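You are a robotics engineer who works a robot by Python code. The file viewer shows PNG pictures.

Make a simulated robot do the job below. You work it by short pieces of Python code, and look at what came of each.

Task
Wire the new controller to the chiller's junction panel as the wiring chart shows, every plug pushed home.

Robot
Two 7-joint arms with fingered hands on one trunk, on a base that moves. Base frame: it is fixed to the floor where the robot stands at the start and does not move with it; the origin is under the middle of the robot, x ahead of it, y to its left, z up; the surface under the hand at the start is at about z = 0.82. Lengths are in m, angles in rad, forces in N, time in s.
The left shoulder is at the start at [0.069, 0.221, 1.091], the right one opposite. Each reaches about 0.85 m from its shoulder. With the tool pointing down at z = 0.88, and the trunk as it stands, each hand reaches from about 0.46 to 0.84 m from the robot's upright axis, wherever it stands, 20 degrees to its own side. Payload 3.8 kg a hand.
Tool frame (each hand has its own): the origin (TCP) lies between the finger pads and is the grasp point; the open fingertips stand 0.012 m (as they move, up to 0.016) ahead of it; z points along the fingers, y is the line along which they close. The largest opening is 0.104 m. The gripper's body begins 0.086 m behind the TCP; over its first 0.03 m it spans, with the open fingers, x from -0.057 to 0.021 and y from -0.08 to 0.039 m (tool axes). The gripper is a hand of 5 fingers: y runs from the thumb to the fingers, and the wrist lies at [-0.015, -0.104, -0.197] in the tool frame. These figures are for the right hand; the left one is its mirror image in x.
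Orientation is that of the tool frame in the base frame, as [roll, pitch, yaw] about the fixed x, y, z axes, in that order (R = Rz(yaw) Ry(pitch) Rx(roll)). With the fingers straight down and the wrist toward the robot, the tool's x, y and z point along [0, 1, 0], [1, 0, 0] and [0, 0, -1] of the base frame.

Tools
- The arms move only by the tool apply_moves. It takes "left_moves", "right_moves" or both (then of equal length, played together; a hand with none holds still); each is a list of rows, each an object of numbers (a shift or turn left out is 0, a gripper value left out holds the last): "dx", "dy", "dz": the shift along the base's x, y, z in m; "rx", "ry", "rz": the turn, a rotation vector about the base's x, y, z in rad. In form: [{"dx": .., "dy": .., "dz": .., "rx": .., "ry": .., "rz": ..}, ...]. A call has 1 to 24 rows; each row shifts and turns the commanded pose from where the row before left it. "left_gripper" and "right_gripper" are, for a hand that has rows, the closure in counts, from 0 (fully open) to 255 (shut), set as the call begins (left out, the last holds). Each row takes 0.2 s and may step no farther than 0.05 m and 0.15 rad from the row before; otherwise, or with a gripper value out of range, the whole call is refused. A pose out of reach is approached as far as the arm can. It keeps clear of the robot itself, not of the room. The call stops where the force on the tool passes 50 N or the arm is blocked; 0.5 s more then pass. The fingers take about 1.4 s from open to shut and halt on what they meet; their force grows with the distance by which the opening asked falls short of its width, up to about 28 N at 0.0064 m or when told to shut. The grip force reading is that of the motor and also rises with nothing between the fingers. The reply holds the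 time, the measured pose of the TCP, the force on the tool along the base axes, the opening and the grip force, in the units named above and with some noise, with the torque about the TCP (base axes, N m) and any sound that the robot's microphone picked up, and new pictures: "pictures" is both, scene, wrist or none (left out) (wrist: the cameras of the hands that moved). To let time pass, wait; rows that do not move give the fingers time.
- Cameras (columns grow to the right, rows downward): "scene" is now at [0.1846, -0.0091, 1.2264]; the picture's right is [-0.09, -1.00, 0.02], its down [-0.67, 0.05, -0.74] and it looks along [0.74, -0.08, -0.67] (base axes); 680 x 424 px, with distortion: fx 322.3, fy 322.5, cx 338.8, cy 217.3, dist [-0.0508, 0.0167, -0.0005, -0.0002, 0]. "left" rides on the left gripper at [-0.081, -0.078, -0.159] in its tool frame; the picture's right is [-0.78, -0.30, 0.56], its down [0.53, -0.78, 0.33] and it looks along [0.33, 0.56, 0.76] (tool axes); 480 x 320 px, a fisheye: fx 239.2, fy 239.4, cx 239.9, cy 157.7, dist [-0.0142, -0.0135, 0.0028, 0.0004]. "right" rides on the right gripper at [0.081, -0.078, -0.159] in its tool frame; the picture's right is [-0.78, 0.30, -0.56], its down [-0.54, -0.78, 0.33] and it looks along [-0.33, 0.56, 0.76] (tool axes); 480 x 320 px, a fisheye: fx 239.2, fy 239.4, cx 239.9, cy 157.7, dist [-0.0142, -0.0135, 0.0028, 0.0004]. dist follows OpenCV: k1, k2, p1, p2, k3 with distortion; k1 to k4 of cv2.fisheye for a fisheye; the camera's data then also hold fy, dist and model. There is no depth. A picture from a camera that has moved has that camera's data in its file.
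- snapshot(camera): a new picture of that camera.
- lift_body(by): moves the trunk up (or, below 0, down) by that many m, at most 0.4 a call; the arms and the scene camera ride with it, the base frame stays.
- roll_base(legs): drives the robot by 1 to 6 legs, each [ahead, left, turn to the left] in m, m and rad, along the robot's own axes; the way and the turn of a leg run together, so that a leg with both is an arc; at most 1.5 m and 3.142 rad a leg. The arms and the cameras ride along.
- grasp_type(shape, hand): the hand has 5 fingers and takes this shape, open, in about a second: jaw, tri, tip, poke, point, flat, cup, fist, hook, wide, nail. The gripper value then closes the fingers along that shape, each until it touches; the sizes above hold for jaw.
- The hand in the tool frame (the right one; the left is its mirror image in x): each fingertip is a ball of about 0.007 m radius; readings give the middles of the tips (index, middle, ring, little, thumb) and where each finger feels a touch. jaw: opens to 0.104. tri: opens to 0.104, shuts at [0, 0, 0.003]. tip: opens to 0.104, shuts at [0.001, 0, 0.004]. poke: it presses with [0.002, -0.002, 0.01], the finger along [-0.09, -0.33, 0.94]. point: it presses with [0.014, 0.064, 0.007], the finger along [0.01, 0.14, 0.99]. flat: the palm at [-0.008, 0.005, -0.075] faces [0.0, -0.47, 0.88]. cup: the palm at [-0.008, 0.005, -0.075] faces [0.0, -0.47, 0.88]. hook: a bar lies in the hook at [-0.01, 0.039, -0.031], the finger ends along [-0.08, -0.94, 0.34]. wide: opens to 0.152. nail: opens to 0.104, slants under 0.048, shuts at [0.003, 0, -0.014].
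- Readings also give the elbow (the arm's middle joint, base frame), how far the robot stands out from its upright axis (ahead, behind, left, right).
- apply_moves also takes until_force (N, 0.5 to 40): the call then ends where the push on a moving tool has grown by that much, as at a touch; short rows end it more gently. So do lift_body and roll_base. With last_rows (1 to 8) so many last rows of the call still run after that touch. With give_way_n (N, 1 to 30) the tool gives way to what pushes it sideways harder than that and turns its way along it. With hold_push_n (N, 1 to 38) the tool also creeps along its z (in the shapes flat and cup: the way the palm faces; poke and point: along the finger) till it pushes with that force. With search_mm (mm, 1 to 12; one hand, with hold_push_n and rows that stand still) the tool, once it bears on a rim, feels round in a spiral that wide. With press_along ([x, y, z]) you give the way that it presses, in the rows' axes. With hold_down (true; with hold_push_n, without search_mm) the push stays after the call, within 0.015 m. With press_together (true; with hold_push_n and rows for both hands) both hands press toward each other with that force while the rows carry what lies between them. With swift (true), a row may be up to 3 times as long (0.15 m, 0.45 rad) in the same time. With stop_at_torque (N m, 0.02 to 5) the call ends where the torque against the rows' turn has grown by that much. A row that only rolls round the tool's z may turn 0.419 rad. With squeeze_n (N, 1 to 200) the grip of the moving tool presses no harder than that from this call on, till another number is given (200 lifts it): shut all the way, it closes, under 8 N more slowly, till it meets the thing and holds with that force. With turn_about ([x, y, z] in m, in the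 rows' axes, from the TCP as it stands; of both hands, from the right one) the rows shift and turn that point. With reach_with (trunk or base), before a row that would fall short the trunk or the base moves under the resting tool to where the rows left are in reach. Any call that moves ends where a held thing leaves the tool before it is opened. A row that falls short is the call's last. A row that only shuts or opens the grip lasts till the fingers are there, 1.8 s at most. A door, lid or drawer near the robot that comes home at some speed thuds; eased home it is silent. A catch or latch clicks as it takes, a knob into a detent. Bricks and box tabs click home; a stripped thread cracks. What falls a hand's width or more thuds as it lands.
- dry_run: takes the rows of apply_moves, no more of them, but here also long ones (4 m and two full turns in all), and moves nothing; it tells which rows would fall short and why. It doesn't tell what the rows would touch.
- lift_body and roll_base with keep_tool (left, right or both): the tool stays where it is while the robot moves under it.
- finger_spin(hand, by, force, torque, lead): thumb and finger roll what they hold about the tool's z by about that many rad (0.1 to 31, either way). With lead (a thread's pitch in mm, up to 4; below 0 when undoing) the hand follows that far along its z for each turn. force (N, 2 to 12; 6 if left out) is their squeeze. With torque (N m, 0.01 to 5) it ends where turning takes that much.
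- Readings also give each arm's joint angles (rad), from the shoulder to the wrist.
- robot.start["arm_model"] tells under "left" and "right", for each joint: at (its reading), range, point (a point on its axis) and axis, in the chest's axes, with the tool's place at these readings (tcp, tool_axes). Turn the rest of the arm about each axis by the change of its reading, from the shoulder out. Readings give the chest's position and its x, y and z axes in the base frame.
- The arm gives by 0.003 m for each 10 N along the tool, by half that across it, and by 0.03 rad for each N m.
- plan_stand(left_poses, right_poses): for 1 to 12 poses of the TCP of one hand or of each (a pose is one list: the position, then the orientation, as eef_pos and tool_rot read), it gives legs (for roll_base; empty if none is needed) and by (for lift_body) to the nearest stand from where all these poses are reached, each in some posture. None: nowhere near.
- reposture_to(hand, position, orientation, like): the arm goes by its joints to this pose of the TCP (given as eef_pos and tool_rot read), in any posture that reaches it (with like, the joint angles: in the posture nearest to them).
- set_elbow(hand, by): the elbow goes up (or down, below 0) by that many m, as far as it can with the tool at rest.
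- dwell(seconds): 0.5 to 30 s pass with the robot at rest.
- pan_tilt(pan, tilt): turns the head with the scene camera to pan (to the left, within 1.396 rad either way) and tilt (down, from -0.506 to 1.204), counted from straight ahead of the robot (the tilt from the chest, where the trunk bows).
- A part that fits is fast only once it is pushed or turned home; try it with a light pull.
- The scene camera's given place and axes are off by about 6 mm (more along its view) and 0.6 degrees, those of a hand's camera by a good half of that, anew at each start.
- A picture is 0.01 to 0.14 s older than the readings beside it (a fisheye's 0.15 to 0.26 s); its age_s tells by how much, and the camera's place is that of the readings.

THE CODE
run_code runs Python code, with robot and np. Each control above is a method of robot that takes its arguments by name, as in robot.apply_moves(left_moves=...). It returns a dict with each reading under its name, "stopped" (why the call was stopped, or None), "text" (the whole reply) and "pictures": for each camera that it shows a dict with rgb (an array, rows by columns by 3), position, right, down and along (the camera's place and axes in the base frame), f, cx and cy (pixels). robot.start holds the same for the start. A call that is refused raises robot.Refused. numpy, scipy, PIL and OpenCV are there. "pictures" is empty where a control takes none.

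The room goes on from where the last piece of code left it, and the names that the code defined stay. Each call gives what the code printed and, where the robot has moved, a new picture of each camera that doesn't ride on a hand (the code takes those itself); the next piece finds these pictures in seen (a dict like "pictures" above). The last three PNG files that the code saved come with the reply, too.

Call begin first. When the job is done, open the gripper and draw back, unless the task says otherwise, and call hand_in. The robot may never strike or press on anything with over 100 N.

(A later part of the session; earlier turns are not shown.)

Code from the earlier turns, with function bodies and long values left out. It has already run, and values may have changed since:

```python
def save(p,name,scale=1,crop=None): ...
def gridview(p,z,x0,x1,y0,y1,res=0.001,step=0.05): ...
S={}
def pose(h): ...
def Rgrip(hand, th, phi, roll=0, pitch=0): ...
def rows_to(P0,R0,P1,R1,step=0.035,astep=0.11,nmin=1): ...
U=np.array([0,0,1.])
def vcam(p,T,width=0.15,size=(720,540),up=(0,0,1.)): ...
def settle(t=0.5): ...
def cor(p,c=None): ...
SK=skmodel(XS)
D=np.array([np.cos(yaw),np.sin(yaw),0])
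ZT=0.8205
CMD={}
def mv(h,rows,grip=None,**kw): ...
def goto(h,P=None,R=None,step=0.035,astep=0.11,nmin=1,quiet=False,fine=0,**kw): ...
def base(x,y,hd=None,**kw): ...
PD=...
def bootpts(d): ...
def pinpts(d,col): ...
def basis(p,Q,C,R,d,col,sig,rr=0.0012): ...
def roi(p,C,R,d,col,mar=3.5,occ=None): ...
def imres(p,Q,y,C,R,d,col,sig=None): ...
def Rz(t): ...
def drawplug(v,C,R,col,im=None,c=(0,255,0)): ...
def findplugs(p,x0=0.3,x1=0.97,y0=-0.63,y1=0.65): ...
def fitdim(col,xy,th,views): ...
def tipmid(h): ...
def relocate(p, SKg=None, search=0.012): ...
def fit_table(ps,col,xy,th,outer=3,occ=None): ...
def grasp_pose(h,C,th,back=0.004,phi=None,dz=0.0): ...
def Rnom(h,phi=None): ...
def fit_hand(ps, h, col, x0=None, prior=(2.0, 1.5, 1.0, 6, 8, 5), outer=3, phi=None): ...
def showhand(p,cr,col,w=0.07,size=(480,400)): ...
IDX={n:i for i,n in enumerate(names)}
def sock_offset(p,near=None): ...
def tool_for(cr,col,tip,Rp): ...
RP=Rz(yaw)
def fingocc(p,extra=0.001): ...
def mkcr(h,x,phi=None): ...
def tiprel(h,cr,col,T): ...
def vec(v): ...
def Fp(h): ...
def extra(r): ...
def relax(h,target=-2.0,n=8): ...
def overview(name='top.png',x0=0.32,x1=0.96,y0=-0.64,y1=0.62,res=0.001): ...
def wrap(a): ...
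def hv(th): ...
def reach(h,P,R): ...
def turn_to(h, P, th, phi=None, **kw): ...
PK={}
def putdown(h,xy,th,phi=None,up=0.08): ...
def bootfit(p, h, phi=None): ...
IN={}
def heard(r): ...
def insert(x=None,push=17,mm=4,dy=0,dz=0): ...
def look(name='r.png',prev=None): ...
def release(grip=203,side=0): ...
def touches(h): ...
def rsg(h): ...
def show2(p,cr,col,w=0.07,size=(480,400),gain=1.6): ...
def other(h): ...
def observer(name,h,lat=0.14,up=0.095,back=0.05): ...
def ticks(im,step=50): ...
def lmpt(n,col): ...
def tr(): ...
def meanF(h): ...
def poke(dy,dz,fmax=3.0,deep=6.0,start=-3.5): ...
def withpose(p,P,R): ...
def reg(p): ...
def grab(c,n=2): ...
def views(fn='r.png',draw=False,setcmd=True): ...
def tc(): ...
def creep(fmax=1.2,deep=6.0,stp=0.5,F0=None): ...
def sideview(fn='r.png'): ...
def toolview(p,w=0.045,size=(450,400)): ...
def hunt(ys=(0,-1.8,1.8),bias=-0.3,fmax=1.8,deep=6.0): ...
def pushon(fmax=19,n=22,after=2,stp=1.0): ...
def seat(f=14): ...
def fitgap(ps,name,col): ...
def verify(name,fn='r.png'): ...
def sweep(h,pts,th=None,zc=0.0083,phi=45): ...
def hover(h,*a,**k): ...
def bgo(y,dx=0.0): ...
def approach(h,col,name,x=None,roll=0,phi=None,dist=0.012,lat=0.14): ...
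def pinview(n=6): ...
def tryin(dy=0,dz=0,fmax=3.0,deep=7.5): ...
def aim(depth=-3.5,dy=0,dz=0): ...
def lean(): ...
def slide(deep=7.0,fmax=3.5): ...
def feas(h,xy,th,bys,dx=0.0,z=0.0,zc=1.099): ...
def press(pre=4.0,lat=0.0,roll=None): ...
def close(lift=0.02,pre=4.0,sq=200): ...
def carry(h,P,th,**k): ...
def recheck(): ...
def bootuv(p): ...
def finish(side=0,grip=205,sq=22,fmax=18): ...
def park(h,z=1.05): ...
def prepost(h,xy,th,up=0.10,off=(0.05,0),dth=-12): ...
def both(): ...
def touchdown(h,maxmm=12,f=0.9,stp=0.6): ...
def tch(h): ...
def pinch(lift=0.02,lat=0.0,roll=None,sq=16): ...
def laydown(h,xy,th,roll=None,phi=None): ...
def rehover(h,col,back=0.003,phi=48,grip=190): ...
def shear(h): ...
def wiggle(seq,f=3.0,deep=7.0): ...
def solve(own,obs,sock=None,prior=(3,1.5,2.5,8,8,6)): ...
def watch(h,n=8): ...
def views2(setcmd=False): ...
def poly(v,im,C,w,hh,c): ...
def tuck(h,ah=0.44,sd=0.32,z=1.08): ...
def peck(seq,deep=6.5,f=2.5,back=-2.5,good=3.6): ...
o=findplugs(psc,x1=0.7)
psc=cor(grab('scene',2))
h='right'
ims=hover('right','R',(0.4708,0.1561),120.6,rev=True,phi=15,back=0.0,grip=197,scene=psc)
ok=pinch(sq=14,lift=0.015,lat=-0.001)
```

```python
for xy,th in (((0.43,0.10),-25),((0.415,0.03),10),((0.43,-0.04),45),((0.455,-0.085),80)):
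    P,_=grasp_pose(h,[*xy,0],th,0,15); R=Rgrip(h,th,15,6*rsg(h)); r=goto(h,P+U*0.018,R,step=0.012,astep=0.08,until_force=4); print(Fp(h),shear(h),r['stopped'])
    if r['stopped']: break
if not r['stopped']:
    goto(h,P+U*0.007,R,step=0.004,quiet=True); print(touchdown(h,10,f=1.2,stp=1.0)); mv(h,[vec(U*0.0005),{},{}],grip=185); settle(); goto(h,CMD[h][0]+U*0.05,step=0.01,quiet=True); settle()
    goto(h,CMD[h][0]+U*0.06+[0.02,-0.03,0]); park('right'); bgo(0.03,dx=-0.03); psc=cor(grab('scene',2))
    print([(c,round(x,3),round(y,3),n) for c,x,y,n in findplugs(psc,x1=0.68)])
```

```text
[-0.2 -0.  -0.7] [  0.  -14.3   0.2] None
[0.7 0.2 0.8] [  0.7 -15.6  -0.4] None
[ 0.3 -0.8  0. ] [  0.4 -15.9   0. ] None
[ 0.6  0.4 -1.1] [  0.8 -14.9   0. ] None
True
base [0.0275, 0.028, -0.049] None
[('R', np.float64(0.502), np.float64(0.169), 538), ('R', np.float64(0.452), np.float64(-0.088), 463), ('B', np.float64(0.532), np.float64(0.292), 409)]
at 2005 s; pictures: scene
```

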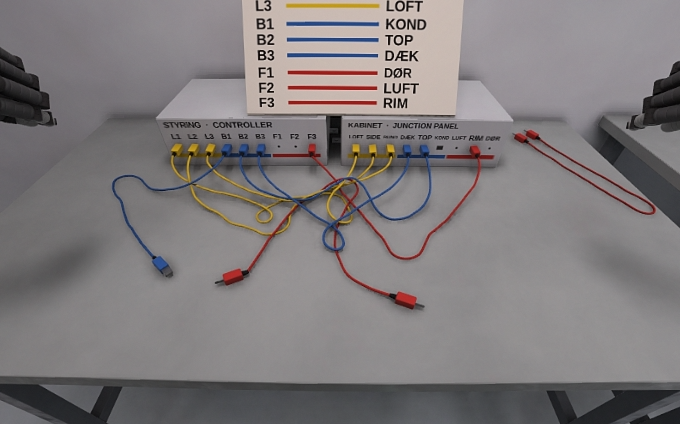

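```python
C,t,e=fit_table([psc],'R',(0.5025,0.169),112.7); print(C,t,e); feas('left',C[:2].round(3),round(t),(0.028,-0.02),dx=-0.034)
h='left'; ok=prepost('left',C[:2],t,off=(0.03,0))
if ok:
    ims=hover('left','R',C[:2],t,scene=psc,back=0.004,phi=46,grip=190); save(np.hstack(ims),'r.png'); print(PK['dis'],PK['dth'])
    if PK['dis']<0.005 and abs(PK['dth'])<6: ok=pinch(sq=20); print(ok)
```

```text
[0.5025 0.1691 0.8267] 112.85973295487968 0.050969055658532096
left [0.502 0.169] 113 base y 0.028 dx -0.034 3 [ 2.03  0.22 -2.18  1.78  1.24 -1.92  1.71] [0.39 0.27 1.15]
left [0.502 0.169] 113 base y -0.02 dx -0.034 2 [ 2.02  0.39 -2.18  1.88  1.12 -1.93  1.67] [0.38 0.27 1.14]
left [0.536  0.1623 0.9304] q [ 2.21  0.35 -2.06  1.86  1.22 -1.87  1.34] F [-0.4, -0.5, 0.0] gap 0.007 gf 0.1 elbow [0.3695, 0.3117, 1.2049]
every row is in reach
scene [0.5025 0.1691] 112.9 0.051 wrist [0.5019 0.1701] 112.3 0.084
left [0.5051 0.1627 0.8552] q [ 2.15  0.21 -2.22  1.78  1.38 -1.83  1.62] F [0.5, -0.2, -0.5] gap 0.0239 gf 0.1 elbow [0.3861, 0.269, 1.1828]
0.0010780741303331174 -0.5582950752324791
touch 0.1 along -0.5 F [ 0.2 -1.5  0.2] shear [ 0.1 14.8  2.1] [-0.2 15.6  1.1] gap 0.0109 9.0
True
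at 2031 s; pictures: scene, r.png, r2.png
```

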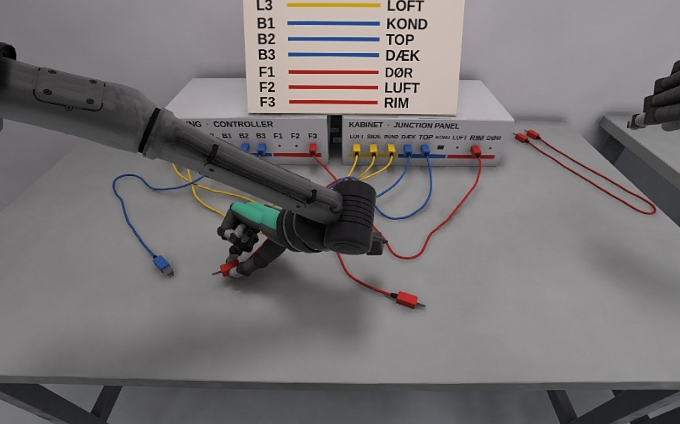

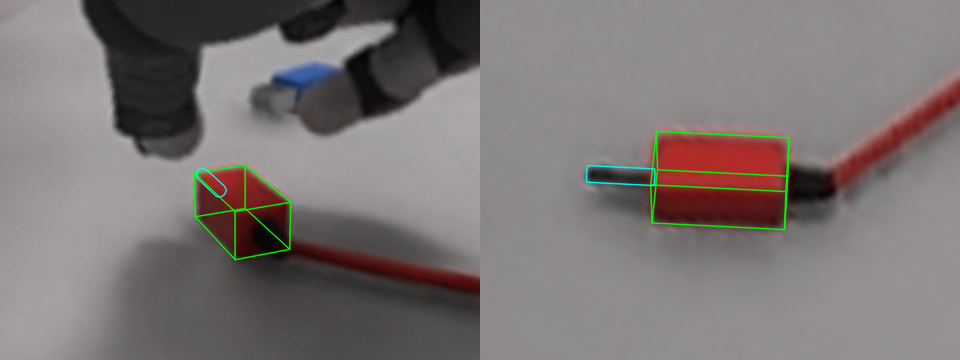

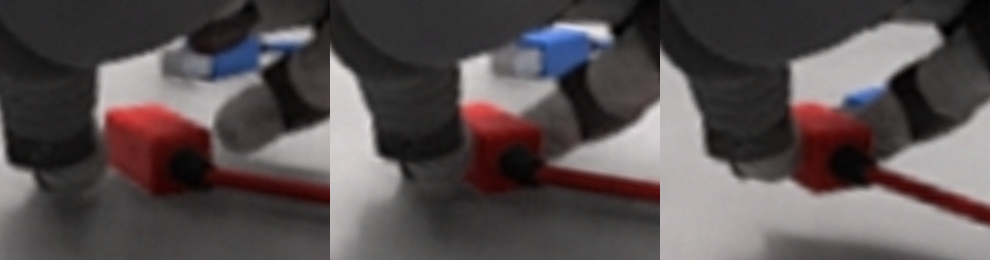

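```python
watch('left',3); mv('left',[{},{},{}],grip=255,squeeze_n=18); watch('left',5)
p=cor(grab('left',2)); save(np.clip(vcam(p,p['tool'][0],0.07,(330,260))['rgb']*1.5,0,255).astype(np.uint8),'r.png')
```

```text
thumb x -0.1 -0.1 -0.1 gf 8.9 gap 0.0109 [-0.1 14.1  1.2]
thumb x 0.6 0.6 0.6 0.6 0.6 gf 8.2 gap 0.011 [ 0.4 14.5  1.4]
at 2035 s; pictures: scene, r.png
```

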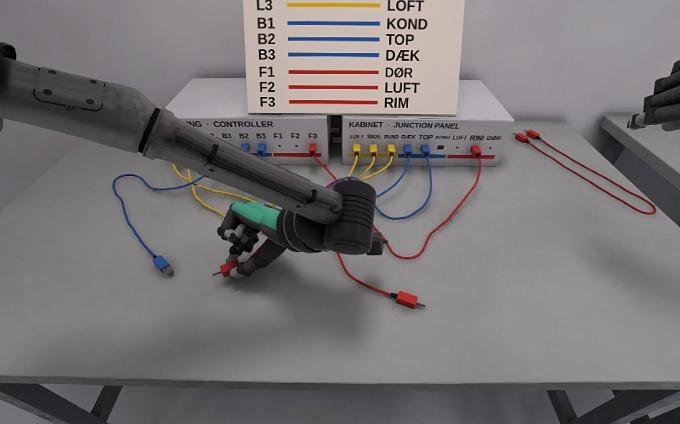

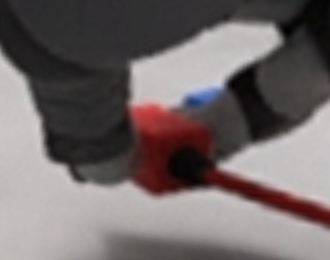

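```python
P=PK['P']; R=CMD[h][1]
goto(h,P+U*0.006,R,step=0.004,quiet=True); print(touchdown(h,10,f=1.2,stp=1.0)); mv(h,[vec(U*0.0005),{},{}],grip=185); settle(); goto(h,CMD[h][0]+U*0.025,step=0.007,quiet=True); settle()
rehover(h,'R',back=0.004,phi=46)
ok=pinch(sq=20); print(ok)
```

```text
True
[0.5034 0.1658 0.8267] 110.0416145102395 0.06818638000377777
touch 0.7 along -0.7 F [ 0.9  0.4 -0.2] shear [ 1.2 14.2  2.6] [ 0.  16.2  1.5] gap 0.0074 19.8
True
at 2067 s; pictures: scene, r.png, r2.png
```

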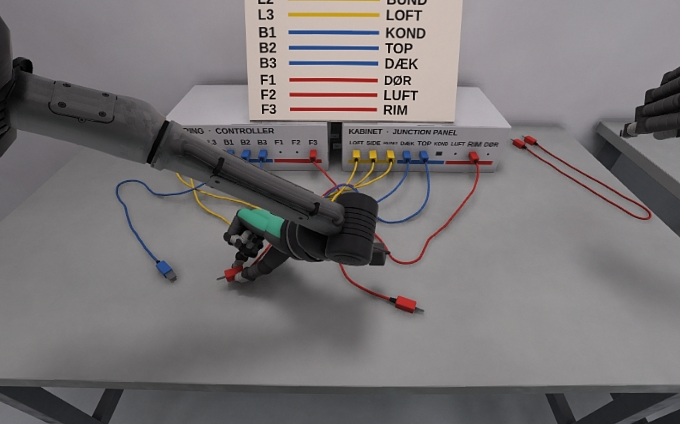

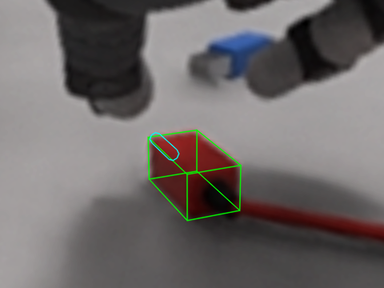

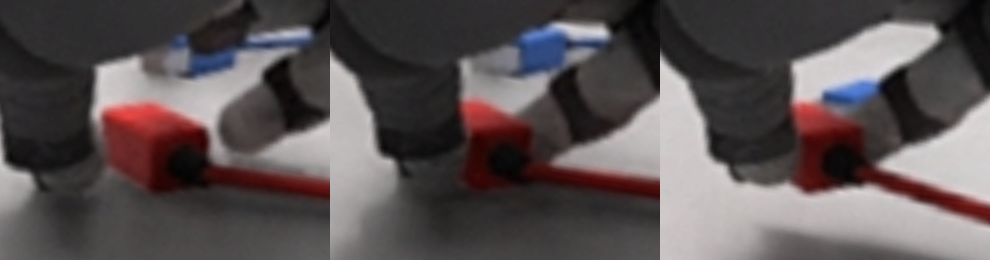

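```python
h='left'; CMD.clear()
ok=carry(h,[0.55,0.20,0.895],85,phi=46) and carry(h,[0.63,0.19,0.92],45,phi=46) and carry(h,[0.68,0.13,0.925],8,phi=46)
print(shear(h))
if ok:
    base(0.06,0.0,keep_tool='left'); print(shear(h))
    approach('left','R','F2',[PK['along']-0.5,1.3,-0.8,3,0,0],roll=0,dist=0.008,phi=46)
    IN['dip']=1; watch('left',3); views2(True); print(lean())
```

```text
carry [0.5513 0.2005 0.8976] [ 0.4  0.3 -1.2] 0.0074 None
carry [0.6304 0.1917 0.9208] [-1.3  0.1  0.3] 0.0064 None
carry [0.6826 0.1299 0.9274] [-0.2 -0.1  0.1] 0.0063 None
[-0.  15.7  2.3]
base [0.0566, 0.0021, -0.044] None
[-0.  14.8  1.7]
left [0.7663 0.0887 0.8751] q [ 1.79  0.76 -1.81  1.42  2.06 -0.36 -1.51] F [-0.4, 0.0, 0.4] gap 0.0069 gf 20.0 elbow [0.3759, 0.3887, 1.0897]
own [-0.1  0.2 -0.5] ['F1'] 0.01 obs [ 0.2 -0.4 -0.4] 1 0.01 tip [-7.4  0.5 -0.7]
thumb x -0.3 -0.3 -0.3 gf 20.5 gap 0.0069 [ 0.7 15.1  1.8]
own [-0.1  0.1 -0.5] ['F1'] 0.0 obs [ 0.6 -0.1 -0.4] 2 0.18 tip [-7.4  0.5 -0.7]
45.85041566452185
at 2092 s; pictures: scene, r.png
```

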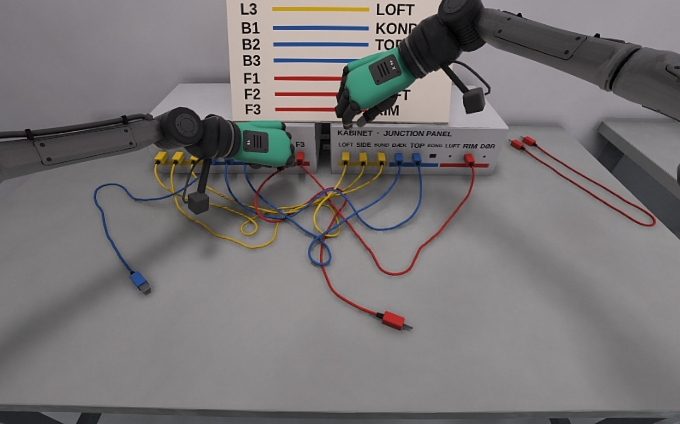

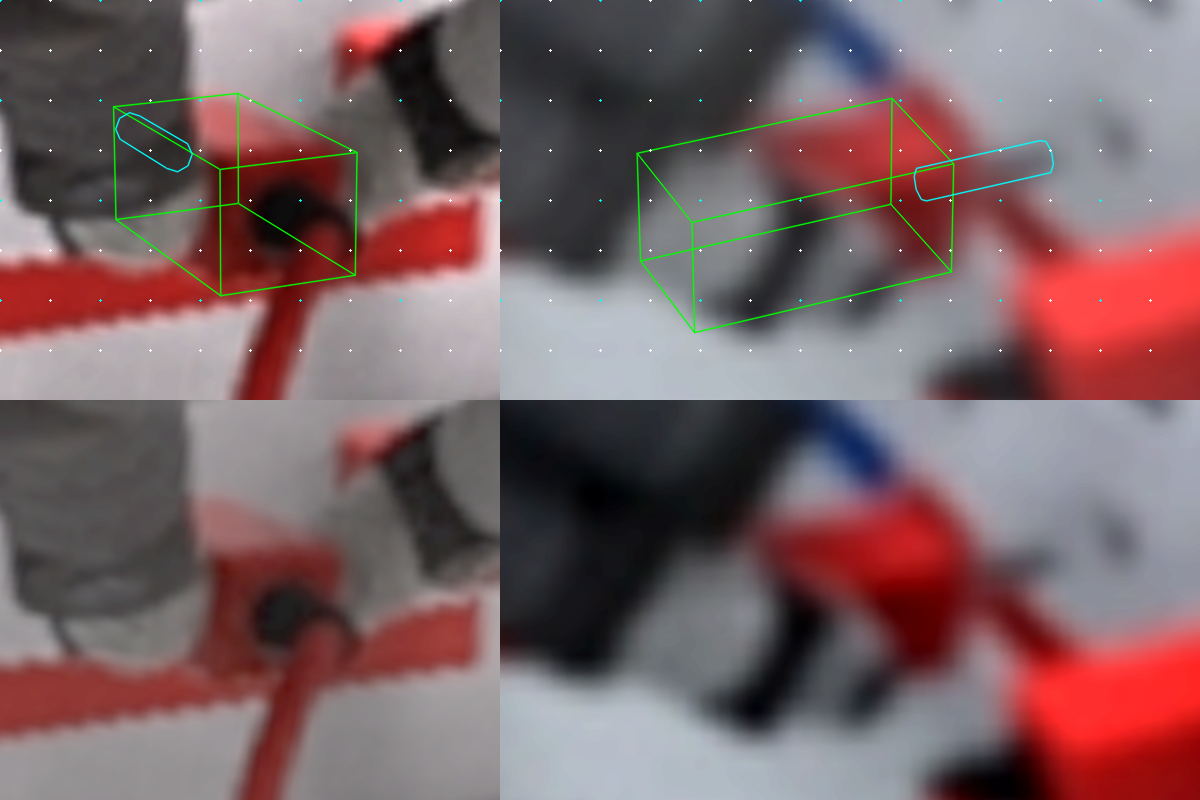

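```python
solve({'blt':(214,158),'brt':(340,145),'bld':(212,282),'brd':(338,268,9),'frt':(232,100),'base':(278,212,8)},{'frt':(968,155,9),'frd':(955,270,9),'tip':(1060,158,5),'brd':(705,322,12)},sock=(1117,138))
aim(-3,0,0); ok=slide(6.5,2.5); both()
```

```text
socket shift px [-5. -0.]
x [-0.2  1.7 -0.5  4.4  2.1 -0.4  0.1  0.   0.1] max res 1.1 tip [-6.3  0.6 -1.4]
slide -1.0:0.0 1.0:2.1 2.3:4.1 F [-4.1  0.6 -0.1] 19.9
own [-0.1  0.  -0.5] ['F1'] 0.0 obs [0. 0. 0.] 0 0 tip [ 2.3  0.  -0. ]
at 2098 s; pictures: scene, r.png
```

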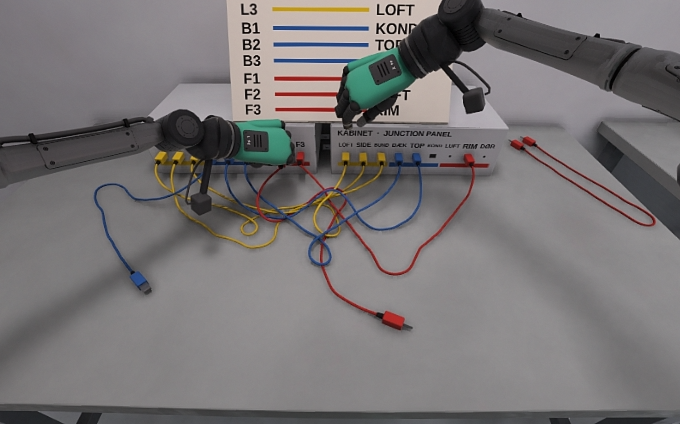

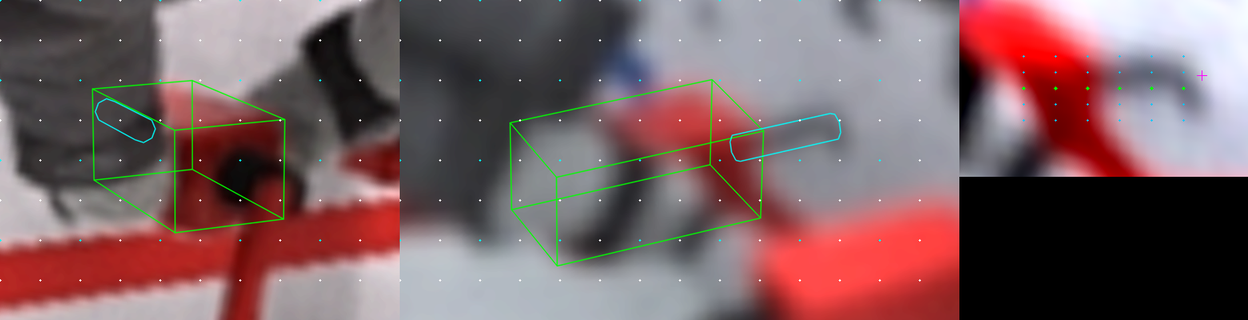

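```python
ok=peck([(-1.7,-0.7)],good=4.0); both()
```

```text
(-1.7, -0.7) slide -0.5:0.6 1.5:3.2 F [-3.2  0.2  0.2] 19.7
own [0.  0.1 0. ] ['F1'] 0.0 obs [ 0.3 -0.2 -0.1] 1 0.01 tip [ 1.5 -1.7 -0.7]
at 2103 s; pictures: scene, r.png
```

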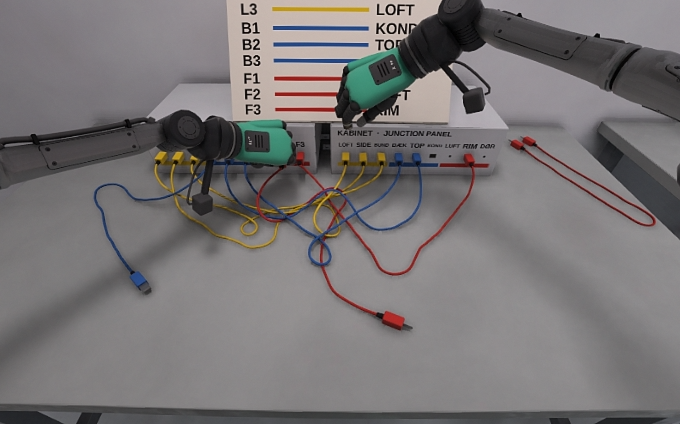

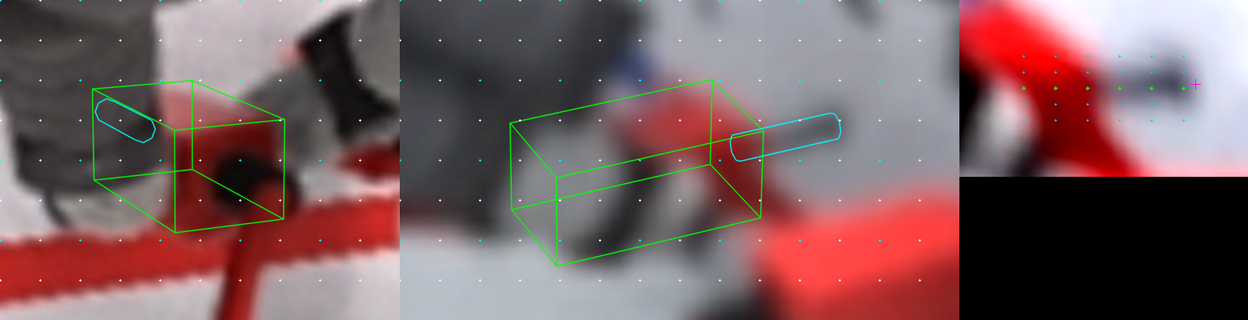

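```python
ok=peck([(-0.7,-1.1),(-2.5,0.1),(0.3,-1.7),(-1.2,-0.1)],good=4.0); both()
```

```text
(-0.7, -1.1) slide -0.5:0.1 0.8:0.4 2.0:-0.0 3.3:2.5 4.5:3.5 F [-3.5 -1.6  0.1] 20.1
own [ 0.1  0.6 -0.3] ['F1'] 0.01 obs [0. 0. 0.] 0 0 tip [ 4.5 -0.7 -1.1]
at 2111 s; pictures: scene, r.png
```

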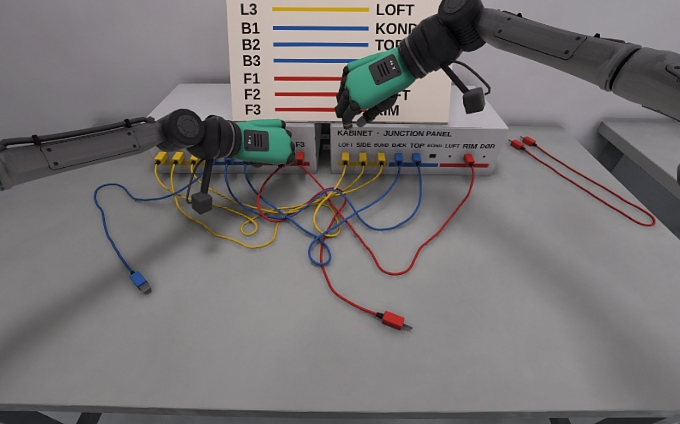

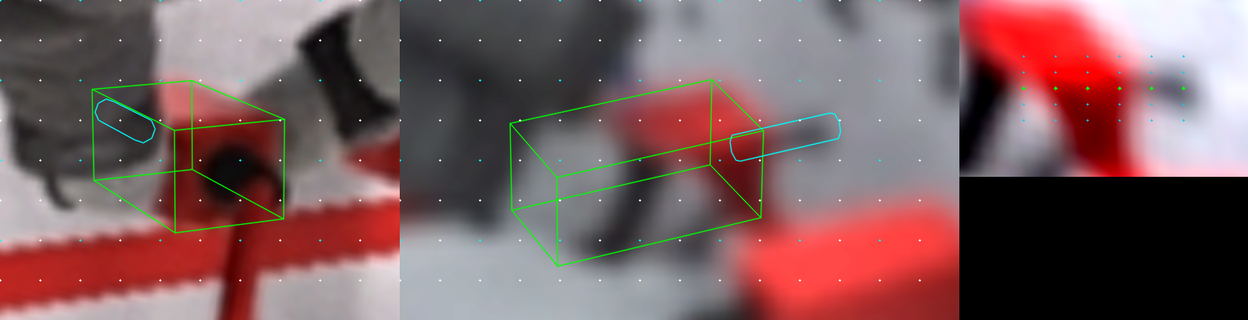

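```python
ok=wiggle([(-0.3,0,0),(-0.3,0.4,0),(0,-0.3,0)],f=5.5,deep=6.5); print(ok)
if ok: sn=finish(side=1,sq=22,fmax=19); print(sn)
else: both()
```

```text
[-0.3, 0.0, 0.0] d6.9 F[-3.4 -1.   0.6]
True
push 8:3 9:5 10:6 11:7 12:8 13:9 14:10 15:11 16:13 17:10['heard: snap'] 18:10 19:11 cmd [18.9 -1.1 -0.6] meas [11.9 -1.2  0.7] [-11.4   1.4  -0.4] 0.0065 22.3
released [-0.2  0.6  0.4] [0.8 0.1 0.2]
gap fit F2 [-0.1  4.1  0.2 -1.5]
True
at 2133 s; pictures: scene, r.png
```

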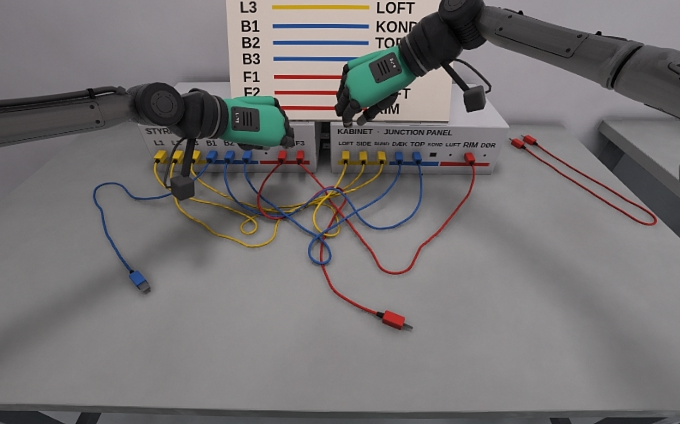

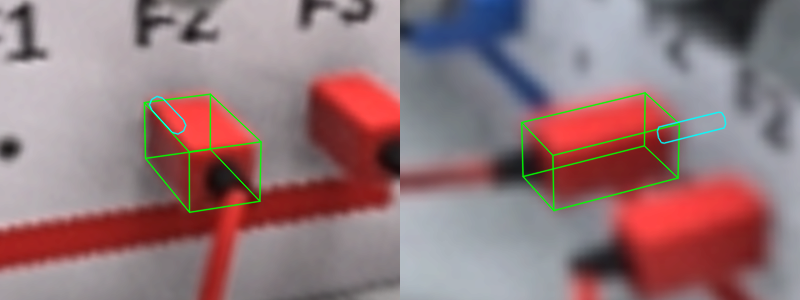

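```python
park('left'); park('right'); psc=cor(grab('scene',2))
C,t,e=fit_table([psc],'R',(0.452,-0.088),-112); print(C,t,e); 
for dx in (-0.04,-0.08): feas('right',C[:2].round(3),round(t),(0.0,0.05,0.1),dx=dx)
bgo(0.05,dx=-0.07); psc=cor(grab('scene',2)); C,t,e=fit_table([psc],'R',C[:2],t)
h='right'; ok=prepost(h,C[:2],t,off=(0.03,0))
if ok:
    ims=hover(h,'R',C[:2],t,scene=psc,back=0.004,phi=46,grip=190); save(np.hstack(ims),'r.png'); print(PK['dis'],PK['dth'])
    if PK['dis']<0.005 and abs(PK['dth'])<6: ok=pinch(sq=20); print(ok)
```

```text
[ 0.4503 -0.0878  0.8267] -117.52773847811093 0.04023309055770676
right [ 0.45  -0.088] -118 base y 0.0 dx -0.04 2 [ 2.03 -0.08 -2.15  1.63  1.44 -1.94  1.8 ] [ 0.36 -0.19  1.15]
right [ 0.45  -0.088] -118 base y 0.05 dx -0.04 2 [ 2.03  0.09 -2.15  1.78  1.35 -1.95  1.81] [ 0.37 -0.19  1.15]
right [ 0.45  -0.088] -118 base y 0.1 dx -0.04 2 [ 2.04  0.25 -2.18  1.91  1.26 -1.95  1.8 ] [ 0.36 -0.19  1.15]
right [ 0.45  -0.088] -118 base y 0.0 dx -0.08 2 [ 1.96 -0.07 -2.11  1.48  1.32 -1.96  1.66] [ 0.33 -0.19  1.13]
right [ 0.45  -0.088] -118 base y 0.05 dx -0.08 2 [ 1.98  0.09 -2.12  1.64  1.26 -1.95  1.68] [ 0.33 -0.19  1.13]
right [ 0.45  -0.088] -118 base y 0.1 dx -0.08 3 [ 2.01  0.24 -2.16  1.77  1.2  -1.93  1.67] [ 0.33 -0.18  1.14]
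base [-0.0047, 0.0512, -0.045] None
goto right stopped: None err [ 0.0035 -0.0019 -0.001 ] 0.005 F [-0.2, 1.2, 1.0]
right [ 0.4836 -0.0819  0.9307] q [ 2.12  0.24 -1.95  1.77  1.2  -1.95  1.34] F [0.4, 0.0, -0.3] gap 0.0082 gf 0.0 elbow [0.3269, -0.2311, 1.1819]
every row is in reach
scene [ 0.4503 -0.0877] -117.1 0.04 wrist [ 0.4472 -0.0868] -115.4 0.07
right [ 0.4558 -0.0809  0.8557] q [ 2.05  0.1  -2.12  1.67  1.36 -1.92  1.6 ] F [-0.8, -0.2, -1.2] gap 0.0246 gf 0.1 elbow [0.341, -0.1923, 1.1574]
0.0032092060155004976 1.6973213080680694
touch 1.9 along -0.9 F [0.4 0.9 1.2] shear [  1.5 -13.7   1.9] [ -0.4 -13.9   0.6] gap 0.0103 20.3
True
at 2166 s; pictures: scene, r.png, r2.png
```

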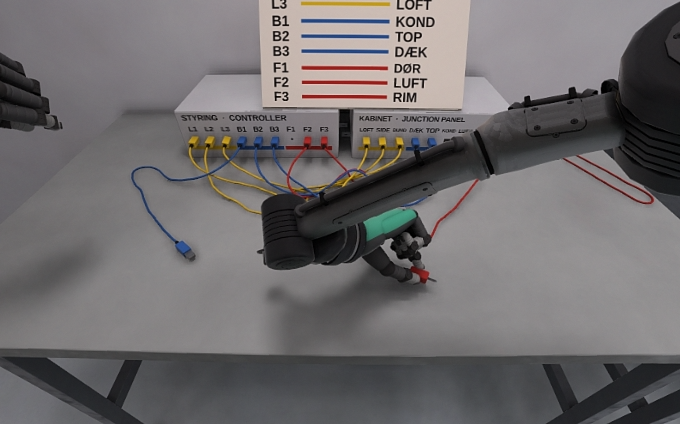

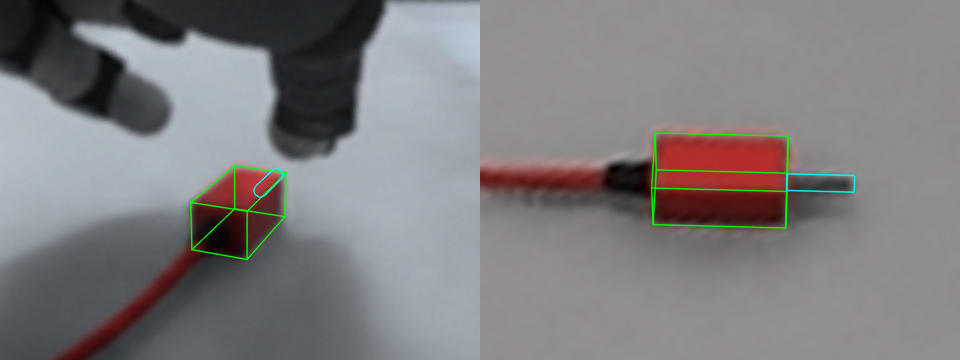

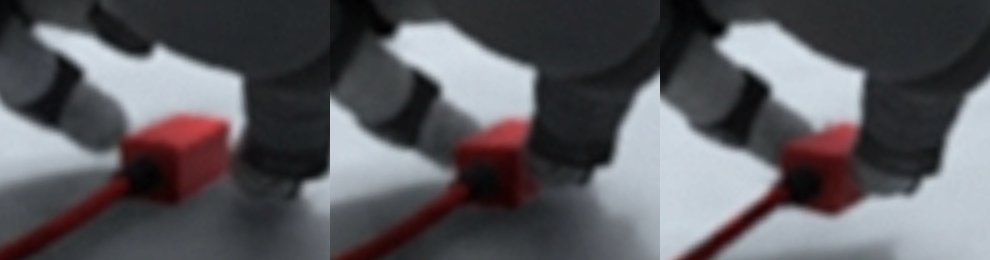

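```python
h='right'; CMD.clear()
ok=carry(h,[0.50,-0.14,0.875],-95,phi=46) and carry(h,[0.58,-0.21,0.895],-55,phi=46) and carry(h,[0.66,-0.25,0.905],-15,phi=46)
print(shear(h),meanF(h))
if ok: base(0.06-0.049*0.12,-0.12,keep_tool='right'); print(shear(h),meanF(h))
```

```text
carry [ 0.4989 -0.1409  0.8753] [ 0.1  0.4 -0.3] 0.011 None
carry [ 0.5799 -0.2084  0.894 ] [ 0.4  0.3 -0.4] 0.0103 None
carry [ 0.6601 -0.2498  0.9048] [-0.9  0.3 -0.2] 0.0099 None
[ -0.3 -14.6  -0. ] [ 0.1152  0.306  -0.03  ]
base [0.0541, -0.1199, -0.043] None
[  0.8 -14.8   0. ] [ 0.0913  0.3849 -0.35  ]
at 2186 s; pictures: scene
```

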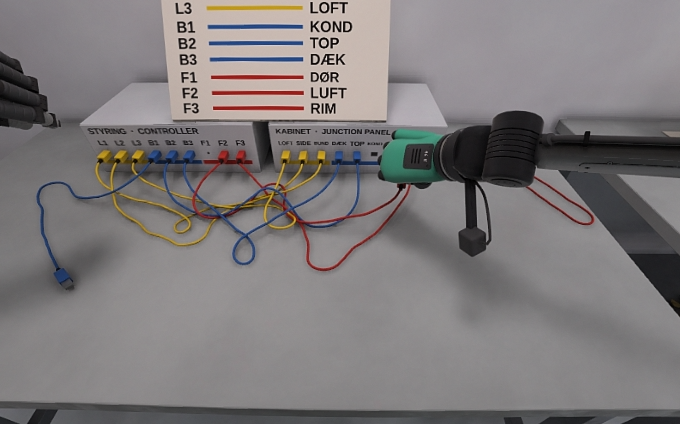

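```python
approach('right','R','LUFT',[PK['along']-1.0,-3.2,-1.5,-5,0,0],roll=0,dist=0.008,phi=46)
IN['dip']=1; watch('right',3); views2(True); print(lean(),meanF('right'))
```

```text
right [ 0.7484 -0.25    0.875 ] q [ 1.78  0.73 -1.8   1.42  2.05 -0.33 -1.47] F [-0.1, 1.1, -1.7] gap 0.0103 gf 19.9 elbow [0.3371, -0.5281, 1.091]
own [0.1 0.3 0.6] ['DOR'] 0.01 obs [ 0.7  0.4 -0.2] 1 0.01 tip [-9.   0.8 -0.3]
thumb x -0.1 -0.1 -0.1 gf 20.5 gap 0.0103 [  0.5 -15.6   0.9]
own [0.2 0.5 0.7] ['DOR'] 0.01 obs [ 0.6  0.4 -0.2] 1 0.01 tip [-8.9  0.9 -0.3]
46.01537842219818 [ 0.1335  0.1367 -0.27  ]
at 2197 s; pictures: scene, r.png
```

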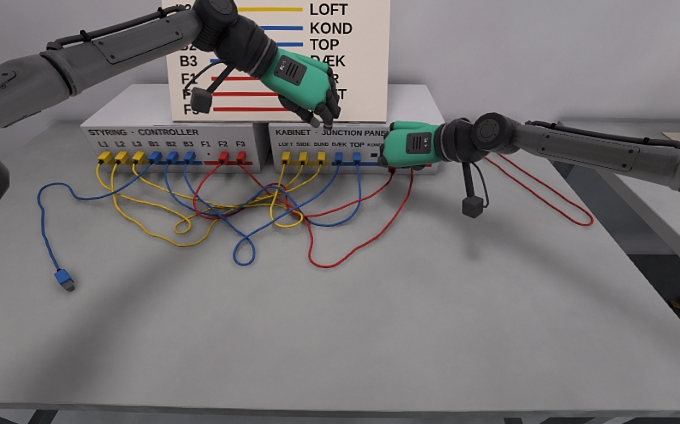

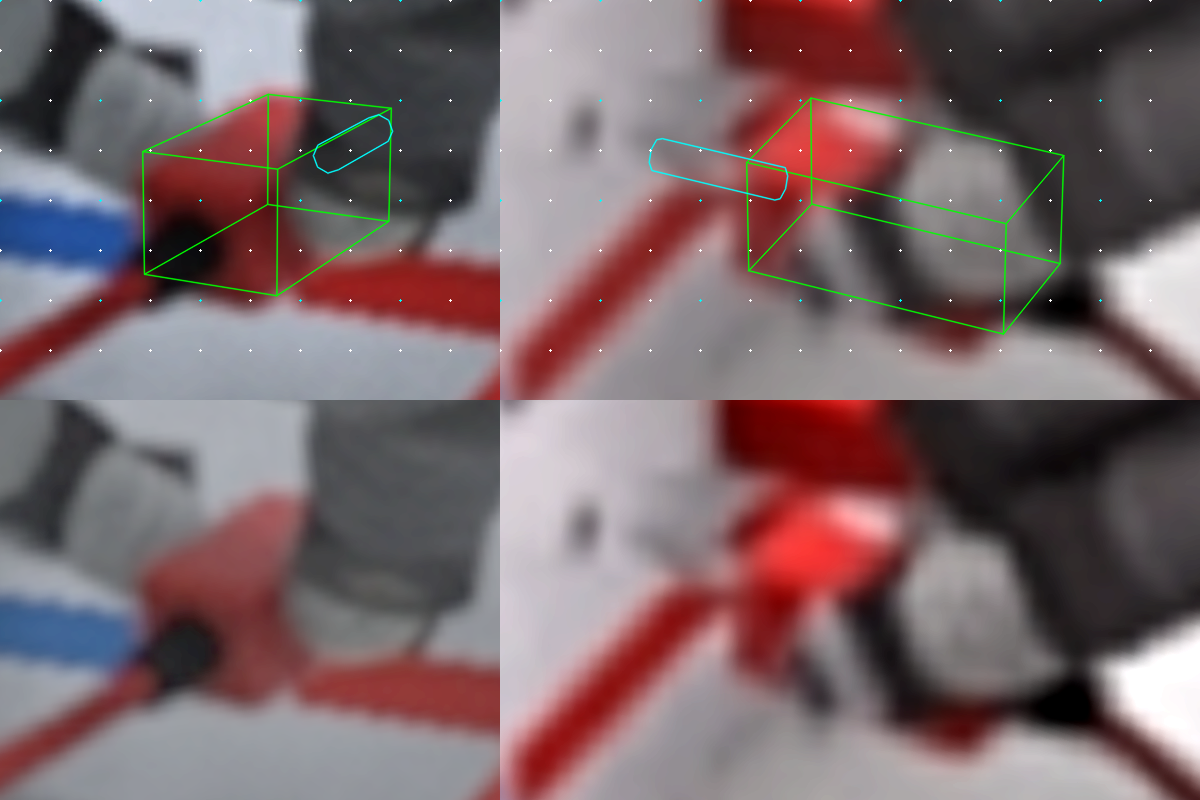

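```python
solve({'blt':(140,174),'brt':(255,188,8),'brd':(248,308),'flt':(268,92),'base':(198,245,8)},{'flt':(735,160,8),'fld':(738,277),'frt':(800,90,9),'bld':(972,355,8),'tip':(645,140,12)},sock=(586,125))
print(lean(), IN['x'])
```

```text
socket shift px [-1.  5.]
x [-0.6 -1.8 -2.9 -3.9 -4.9 -2.4 -0.   0.1 -0.1] max res 2.4 tip [-7.8  1.1  0.6]
46.01537842219818 [-0.5862 -1.7924 -2.9344 -3.9114 -4.8616 -2.4462]
at 2197 s; pictures: none, as the robot has not moved
```

```python
IN['dip']=-1.5; aim(-5); views2(True); print(lean(),meanF('right'))
```

```text
own [0.2 0.9 1.1] ['DOR'] 0.01 obs [0. 0. 0.] 0 0 tip [-4.6  0.5  0.6]
42.939232259821466 [ 0.0282  0.2417 -0.12  ]
at 2199 s; pictures: scene, r.png
```

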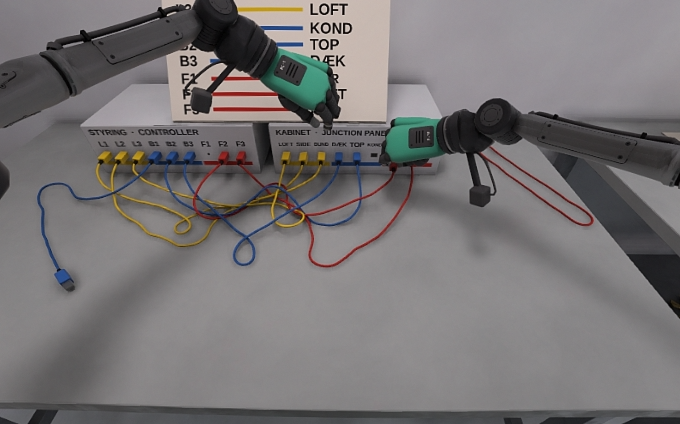

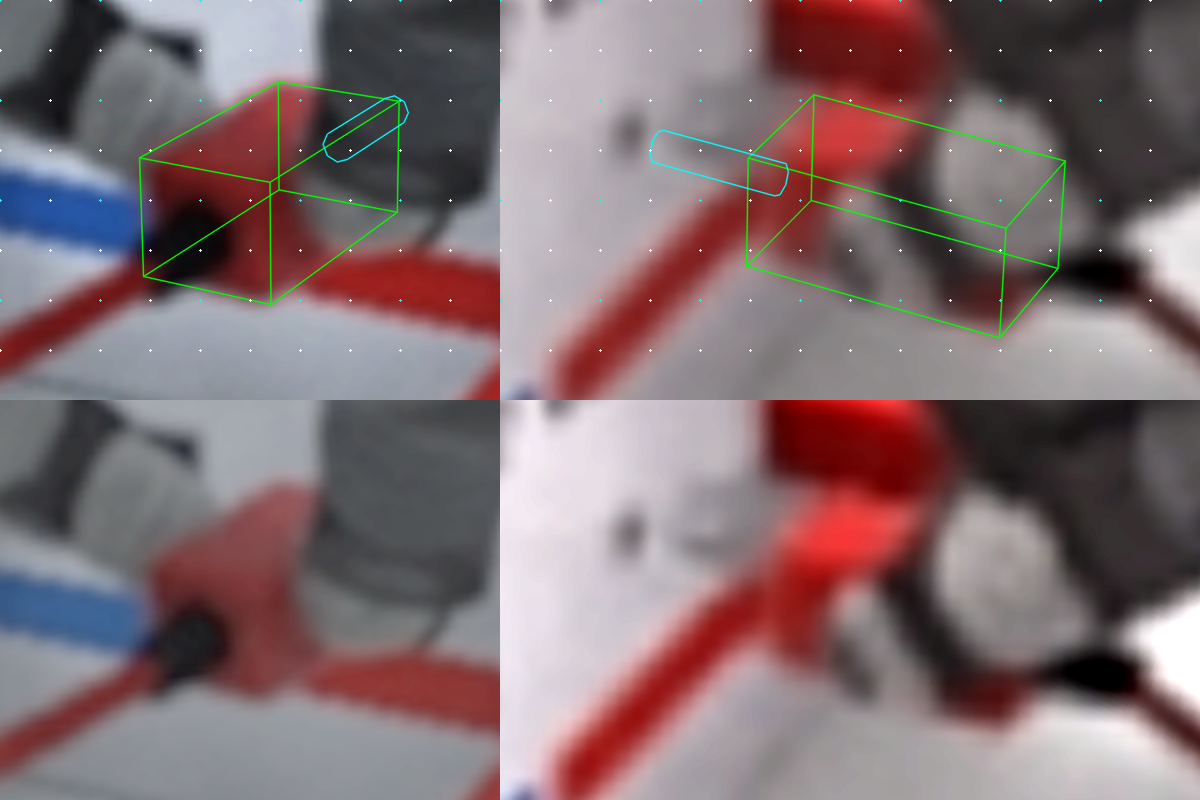

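```python
solve({'blt':(150,168),'brt':(265,183,8),'brd':(262,302),'flt':(280,84),'base':(208,238,8)},{'flt':(772,150,8),'fld':(772,260),'frt':(835,88,9),'bld':(1000,335,8),'tip':(680,128,8)},sock=(629,132))
aim(-3,0,0); print(lean()); ok=slide(6.5,2.5); both()
```

```text
socket shift px [-8.  7.]
x [-0.9 -2.1 -3.  -4.9 -6.5 -3.6 -0.7  0.  -0.2] max res 1.7 tip [-5.4 -0.4  1.2]
41.224311207407
slide -1.0:0.1 1.0:-0.1 2.3:0.9 3.5:0.6 4.8:2.6 F [-2.6 -0.9  0.2] 20.0
own [0.1 0.7 0.5] ['DOR'] 0.01 obs [0. 0. 0.] 0 0 tip [ 4.8 -0.   0. ]
at 2206 s; pictures: scene, r.png
```

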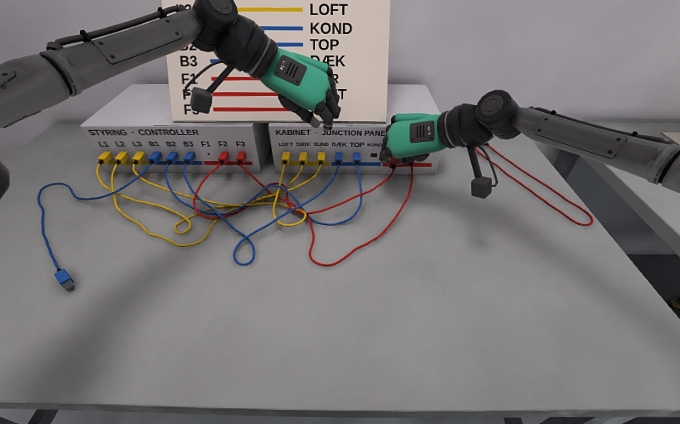

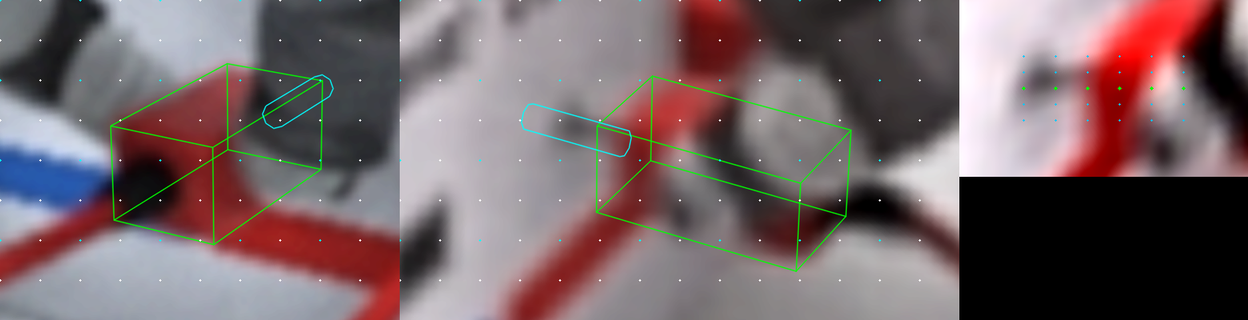

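```python
ok=wiggle([(-0.2,0,0),(-0.2,0.4,0),(0,-0.3,0)],f=5.5,deep=7.0); print(ok,S['right_touch'])
P,R=pose('right'); 
for t_ in S['right_fingertips']: print(((RP.T@(P+R@np.array(t_)-SK[IDX['LUFT']]))*1e3).round(0))
q=cor(grab('left',3)); save(np.clip(vcam(q,SK[IDX['LUFT']]+U*0.025-D*0.02,0.17,(700,500))['rgb']*1.3,0,255).astype(np.uint8),'r.png')
```

```text
[-0.2, 0.0, 0.0] d7.2 F[-3.9 -1.  -0.2]
True [[0.0005, 0.0065, 0.0027], None, None, None, [0.0009, -0.0088, 0.0026]]
[-27.  11.   6.]
[-59. -10.  58.]
[-50. -13.  74.]
[-45. -15.  85.]
[-26. -12.   5.]
at 2210 s; pictures: scene, r.png
```

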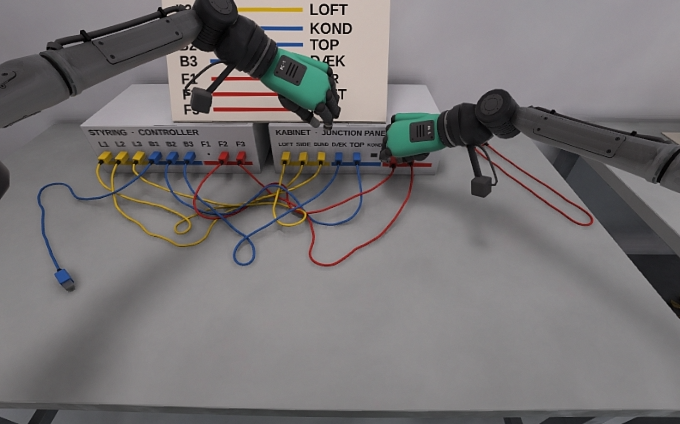

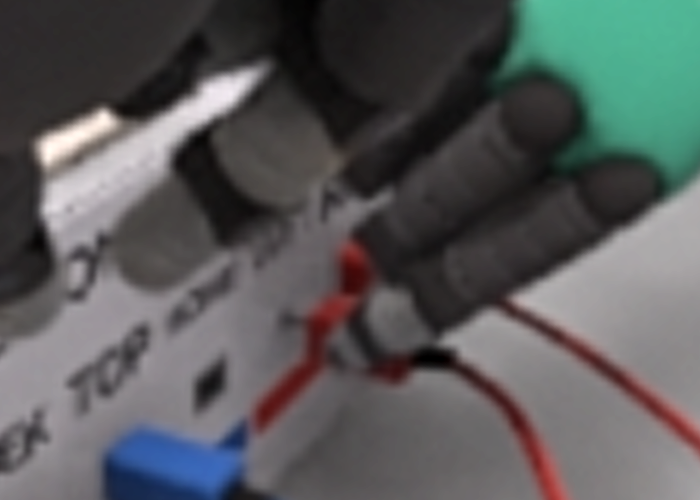

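```python
sn=finish(side=1,sq=22,fmax=19); print(sn,S['right_touch'] if 'right_touch' in S else None)
```

```text
push 8:6 9:3 10:5 11:5 12:7 13:6 14:9 15:9 16:11 17:11 18:12 19:9['heard: snap'] 20:9 21:11 cmd [21.2 -1.3  0.4] meas [17.2 -0.8  1.3] [-10.8  -1.8   0.2] 0.0106 21.1
released [-0.9  0.5  1.2] [ 0.3 -0.2  0.1]
gap fit LUFT [ 0.5 -4.1  2.2  3.8]
True [None, None, None, None, [0.0034, -0.0297, -0.0045]]
at 2229 s; pictures: scene, r.png
```

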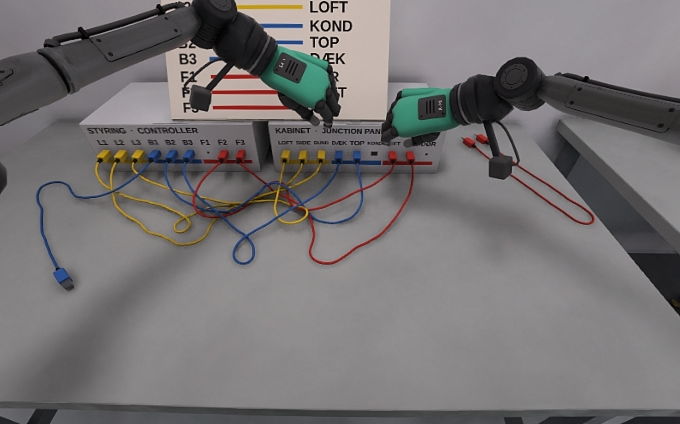

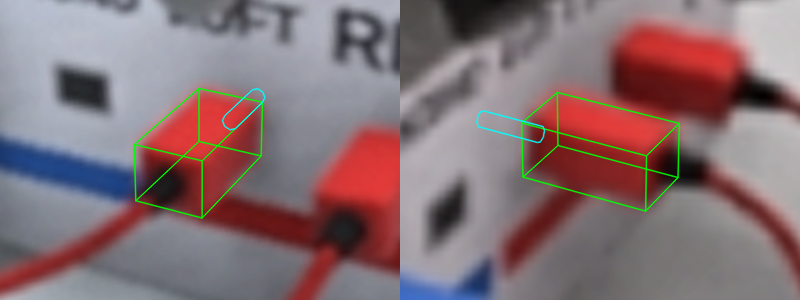

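```python
park('right'); park('left'); bgo(0.43,dx=-0.02); psc=cor(grab('scene',2))
C,t,e=fit_table([psc],'B',(0.532,0.292),-135); print(C,t,e); feas('right',C[:2].round(3),round(t),(0.38,0.43,0.48),dx=-0.02)
h='right'; ok=prepost(h,C[:2],t,off=(0.03,0))
if ok:
    ims=hover(h,'B',C[:2],t,scene=psc,back=0.0035,phi=47,grip=190); save(np.hstack(ims),'r.png'); print(PK['dis'],PK['dth'])
```

```text
base [0.0584, 0.4389, -0.046] None
[0.5285 0.2887 0.827 ] -132.9507379878082 0.04013283430840632
right [0.529 0.289] -133 base y 0.38 dx -0.02 2 [ 1.97 -0.15 -2.19  1.27  1.54 -1.98  1.73] [0.4  0.21 1.13]
right [0.529 0.289] -133 base y 0.43 dx -0.02 2 [ 2.    0.01 -2.19  1.44  1.49 -1.96  1.76] [0.41 0.21 1.14]
right [0.529 0.289] -133 base y 0.48 dx -0.02 2 [ 2.02  0.17 -2.21  1.58  1.41 -1.94  1.76] [0.41 0.22 1.14]
right [0.5644 0.2933 0.9305] q [ 2.18  0.14 -2.05  1.53  1.4  -1.98  1.42] F [0.1, -0.1, 0.5] gap 0.0211 gf 0.0 elbow [0.394, 0.185, 1.1867]
every row is in reach
scene [0.5285 0.2887] -133.0 0.04 wrist [0.5278 0.295 ] -130.7 0.055
right [0.533  0.2943 0.8548] q [ 2.05  0.05 -2.17  1.44  1.54 -1.96  1.64] F [0.3, 0.8, -0.4] gap 0.027 gf 0.1 elbow [0.4024, 0.2098, 1.1535]
0.006370852005738079 2.2522257768593477
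at 2249 s; pictures: scene, r.png
```

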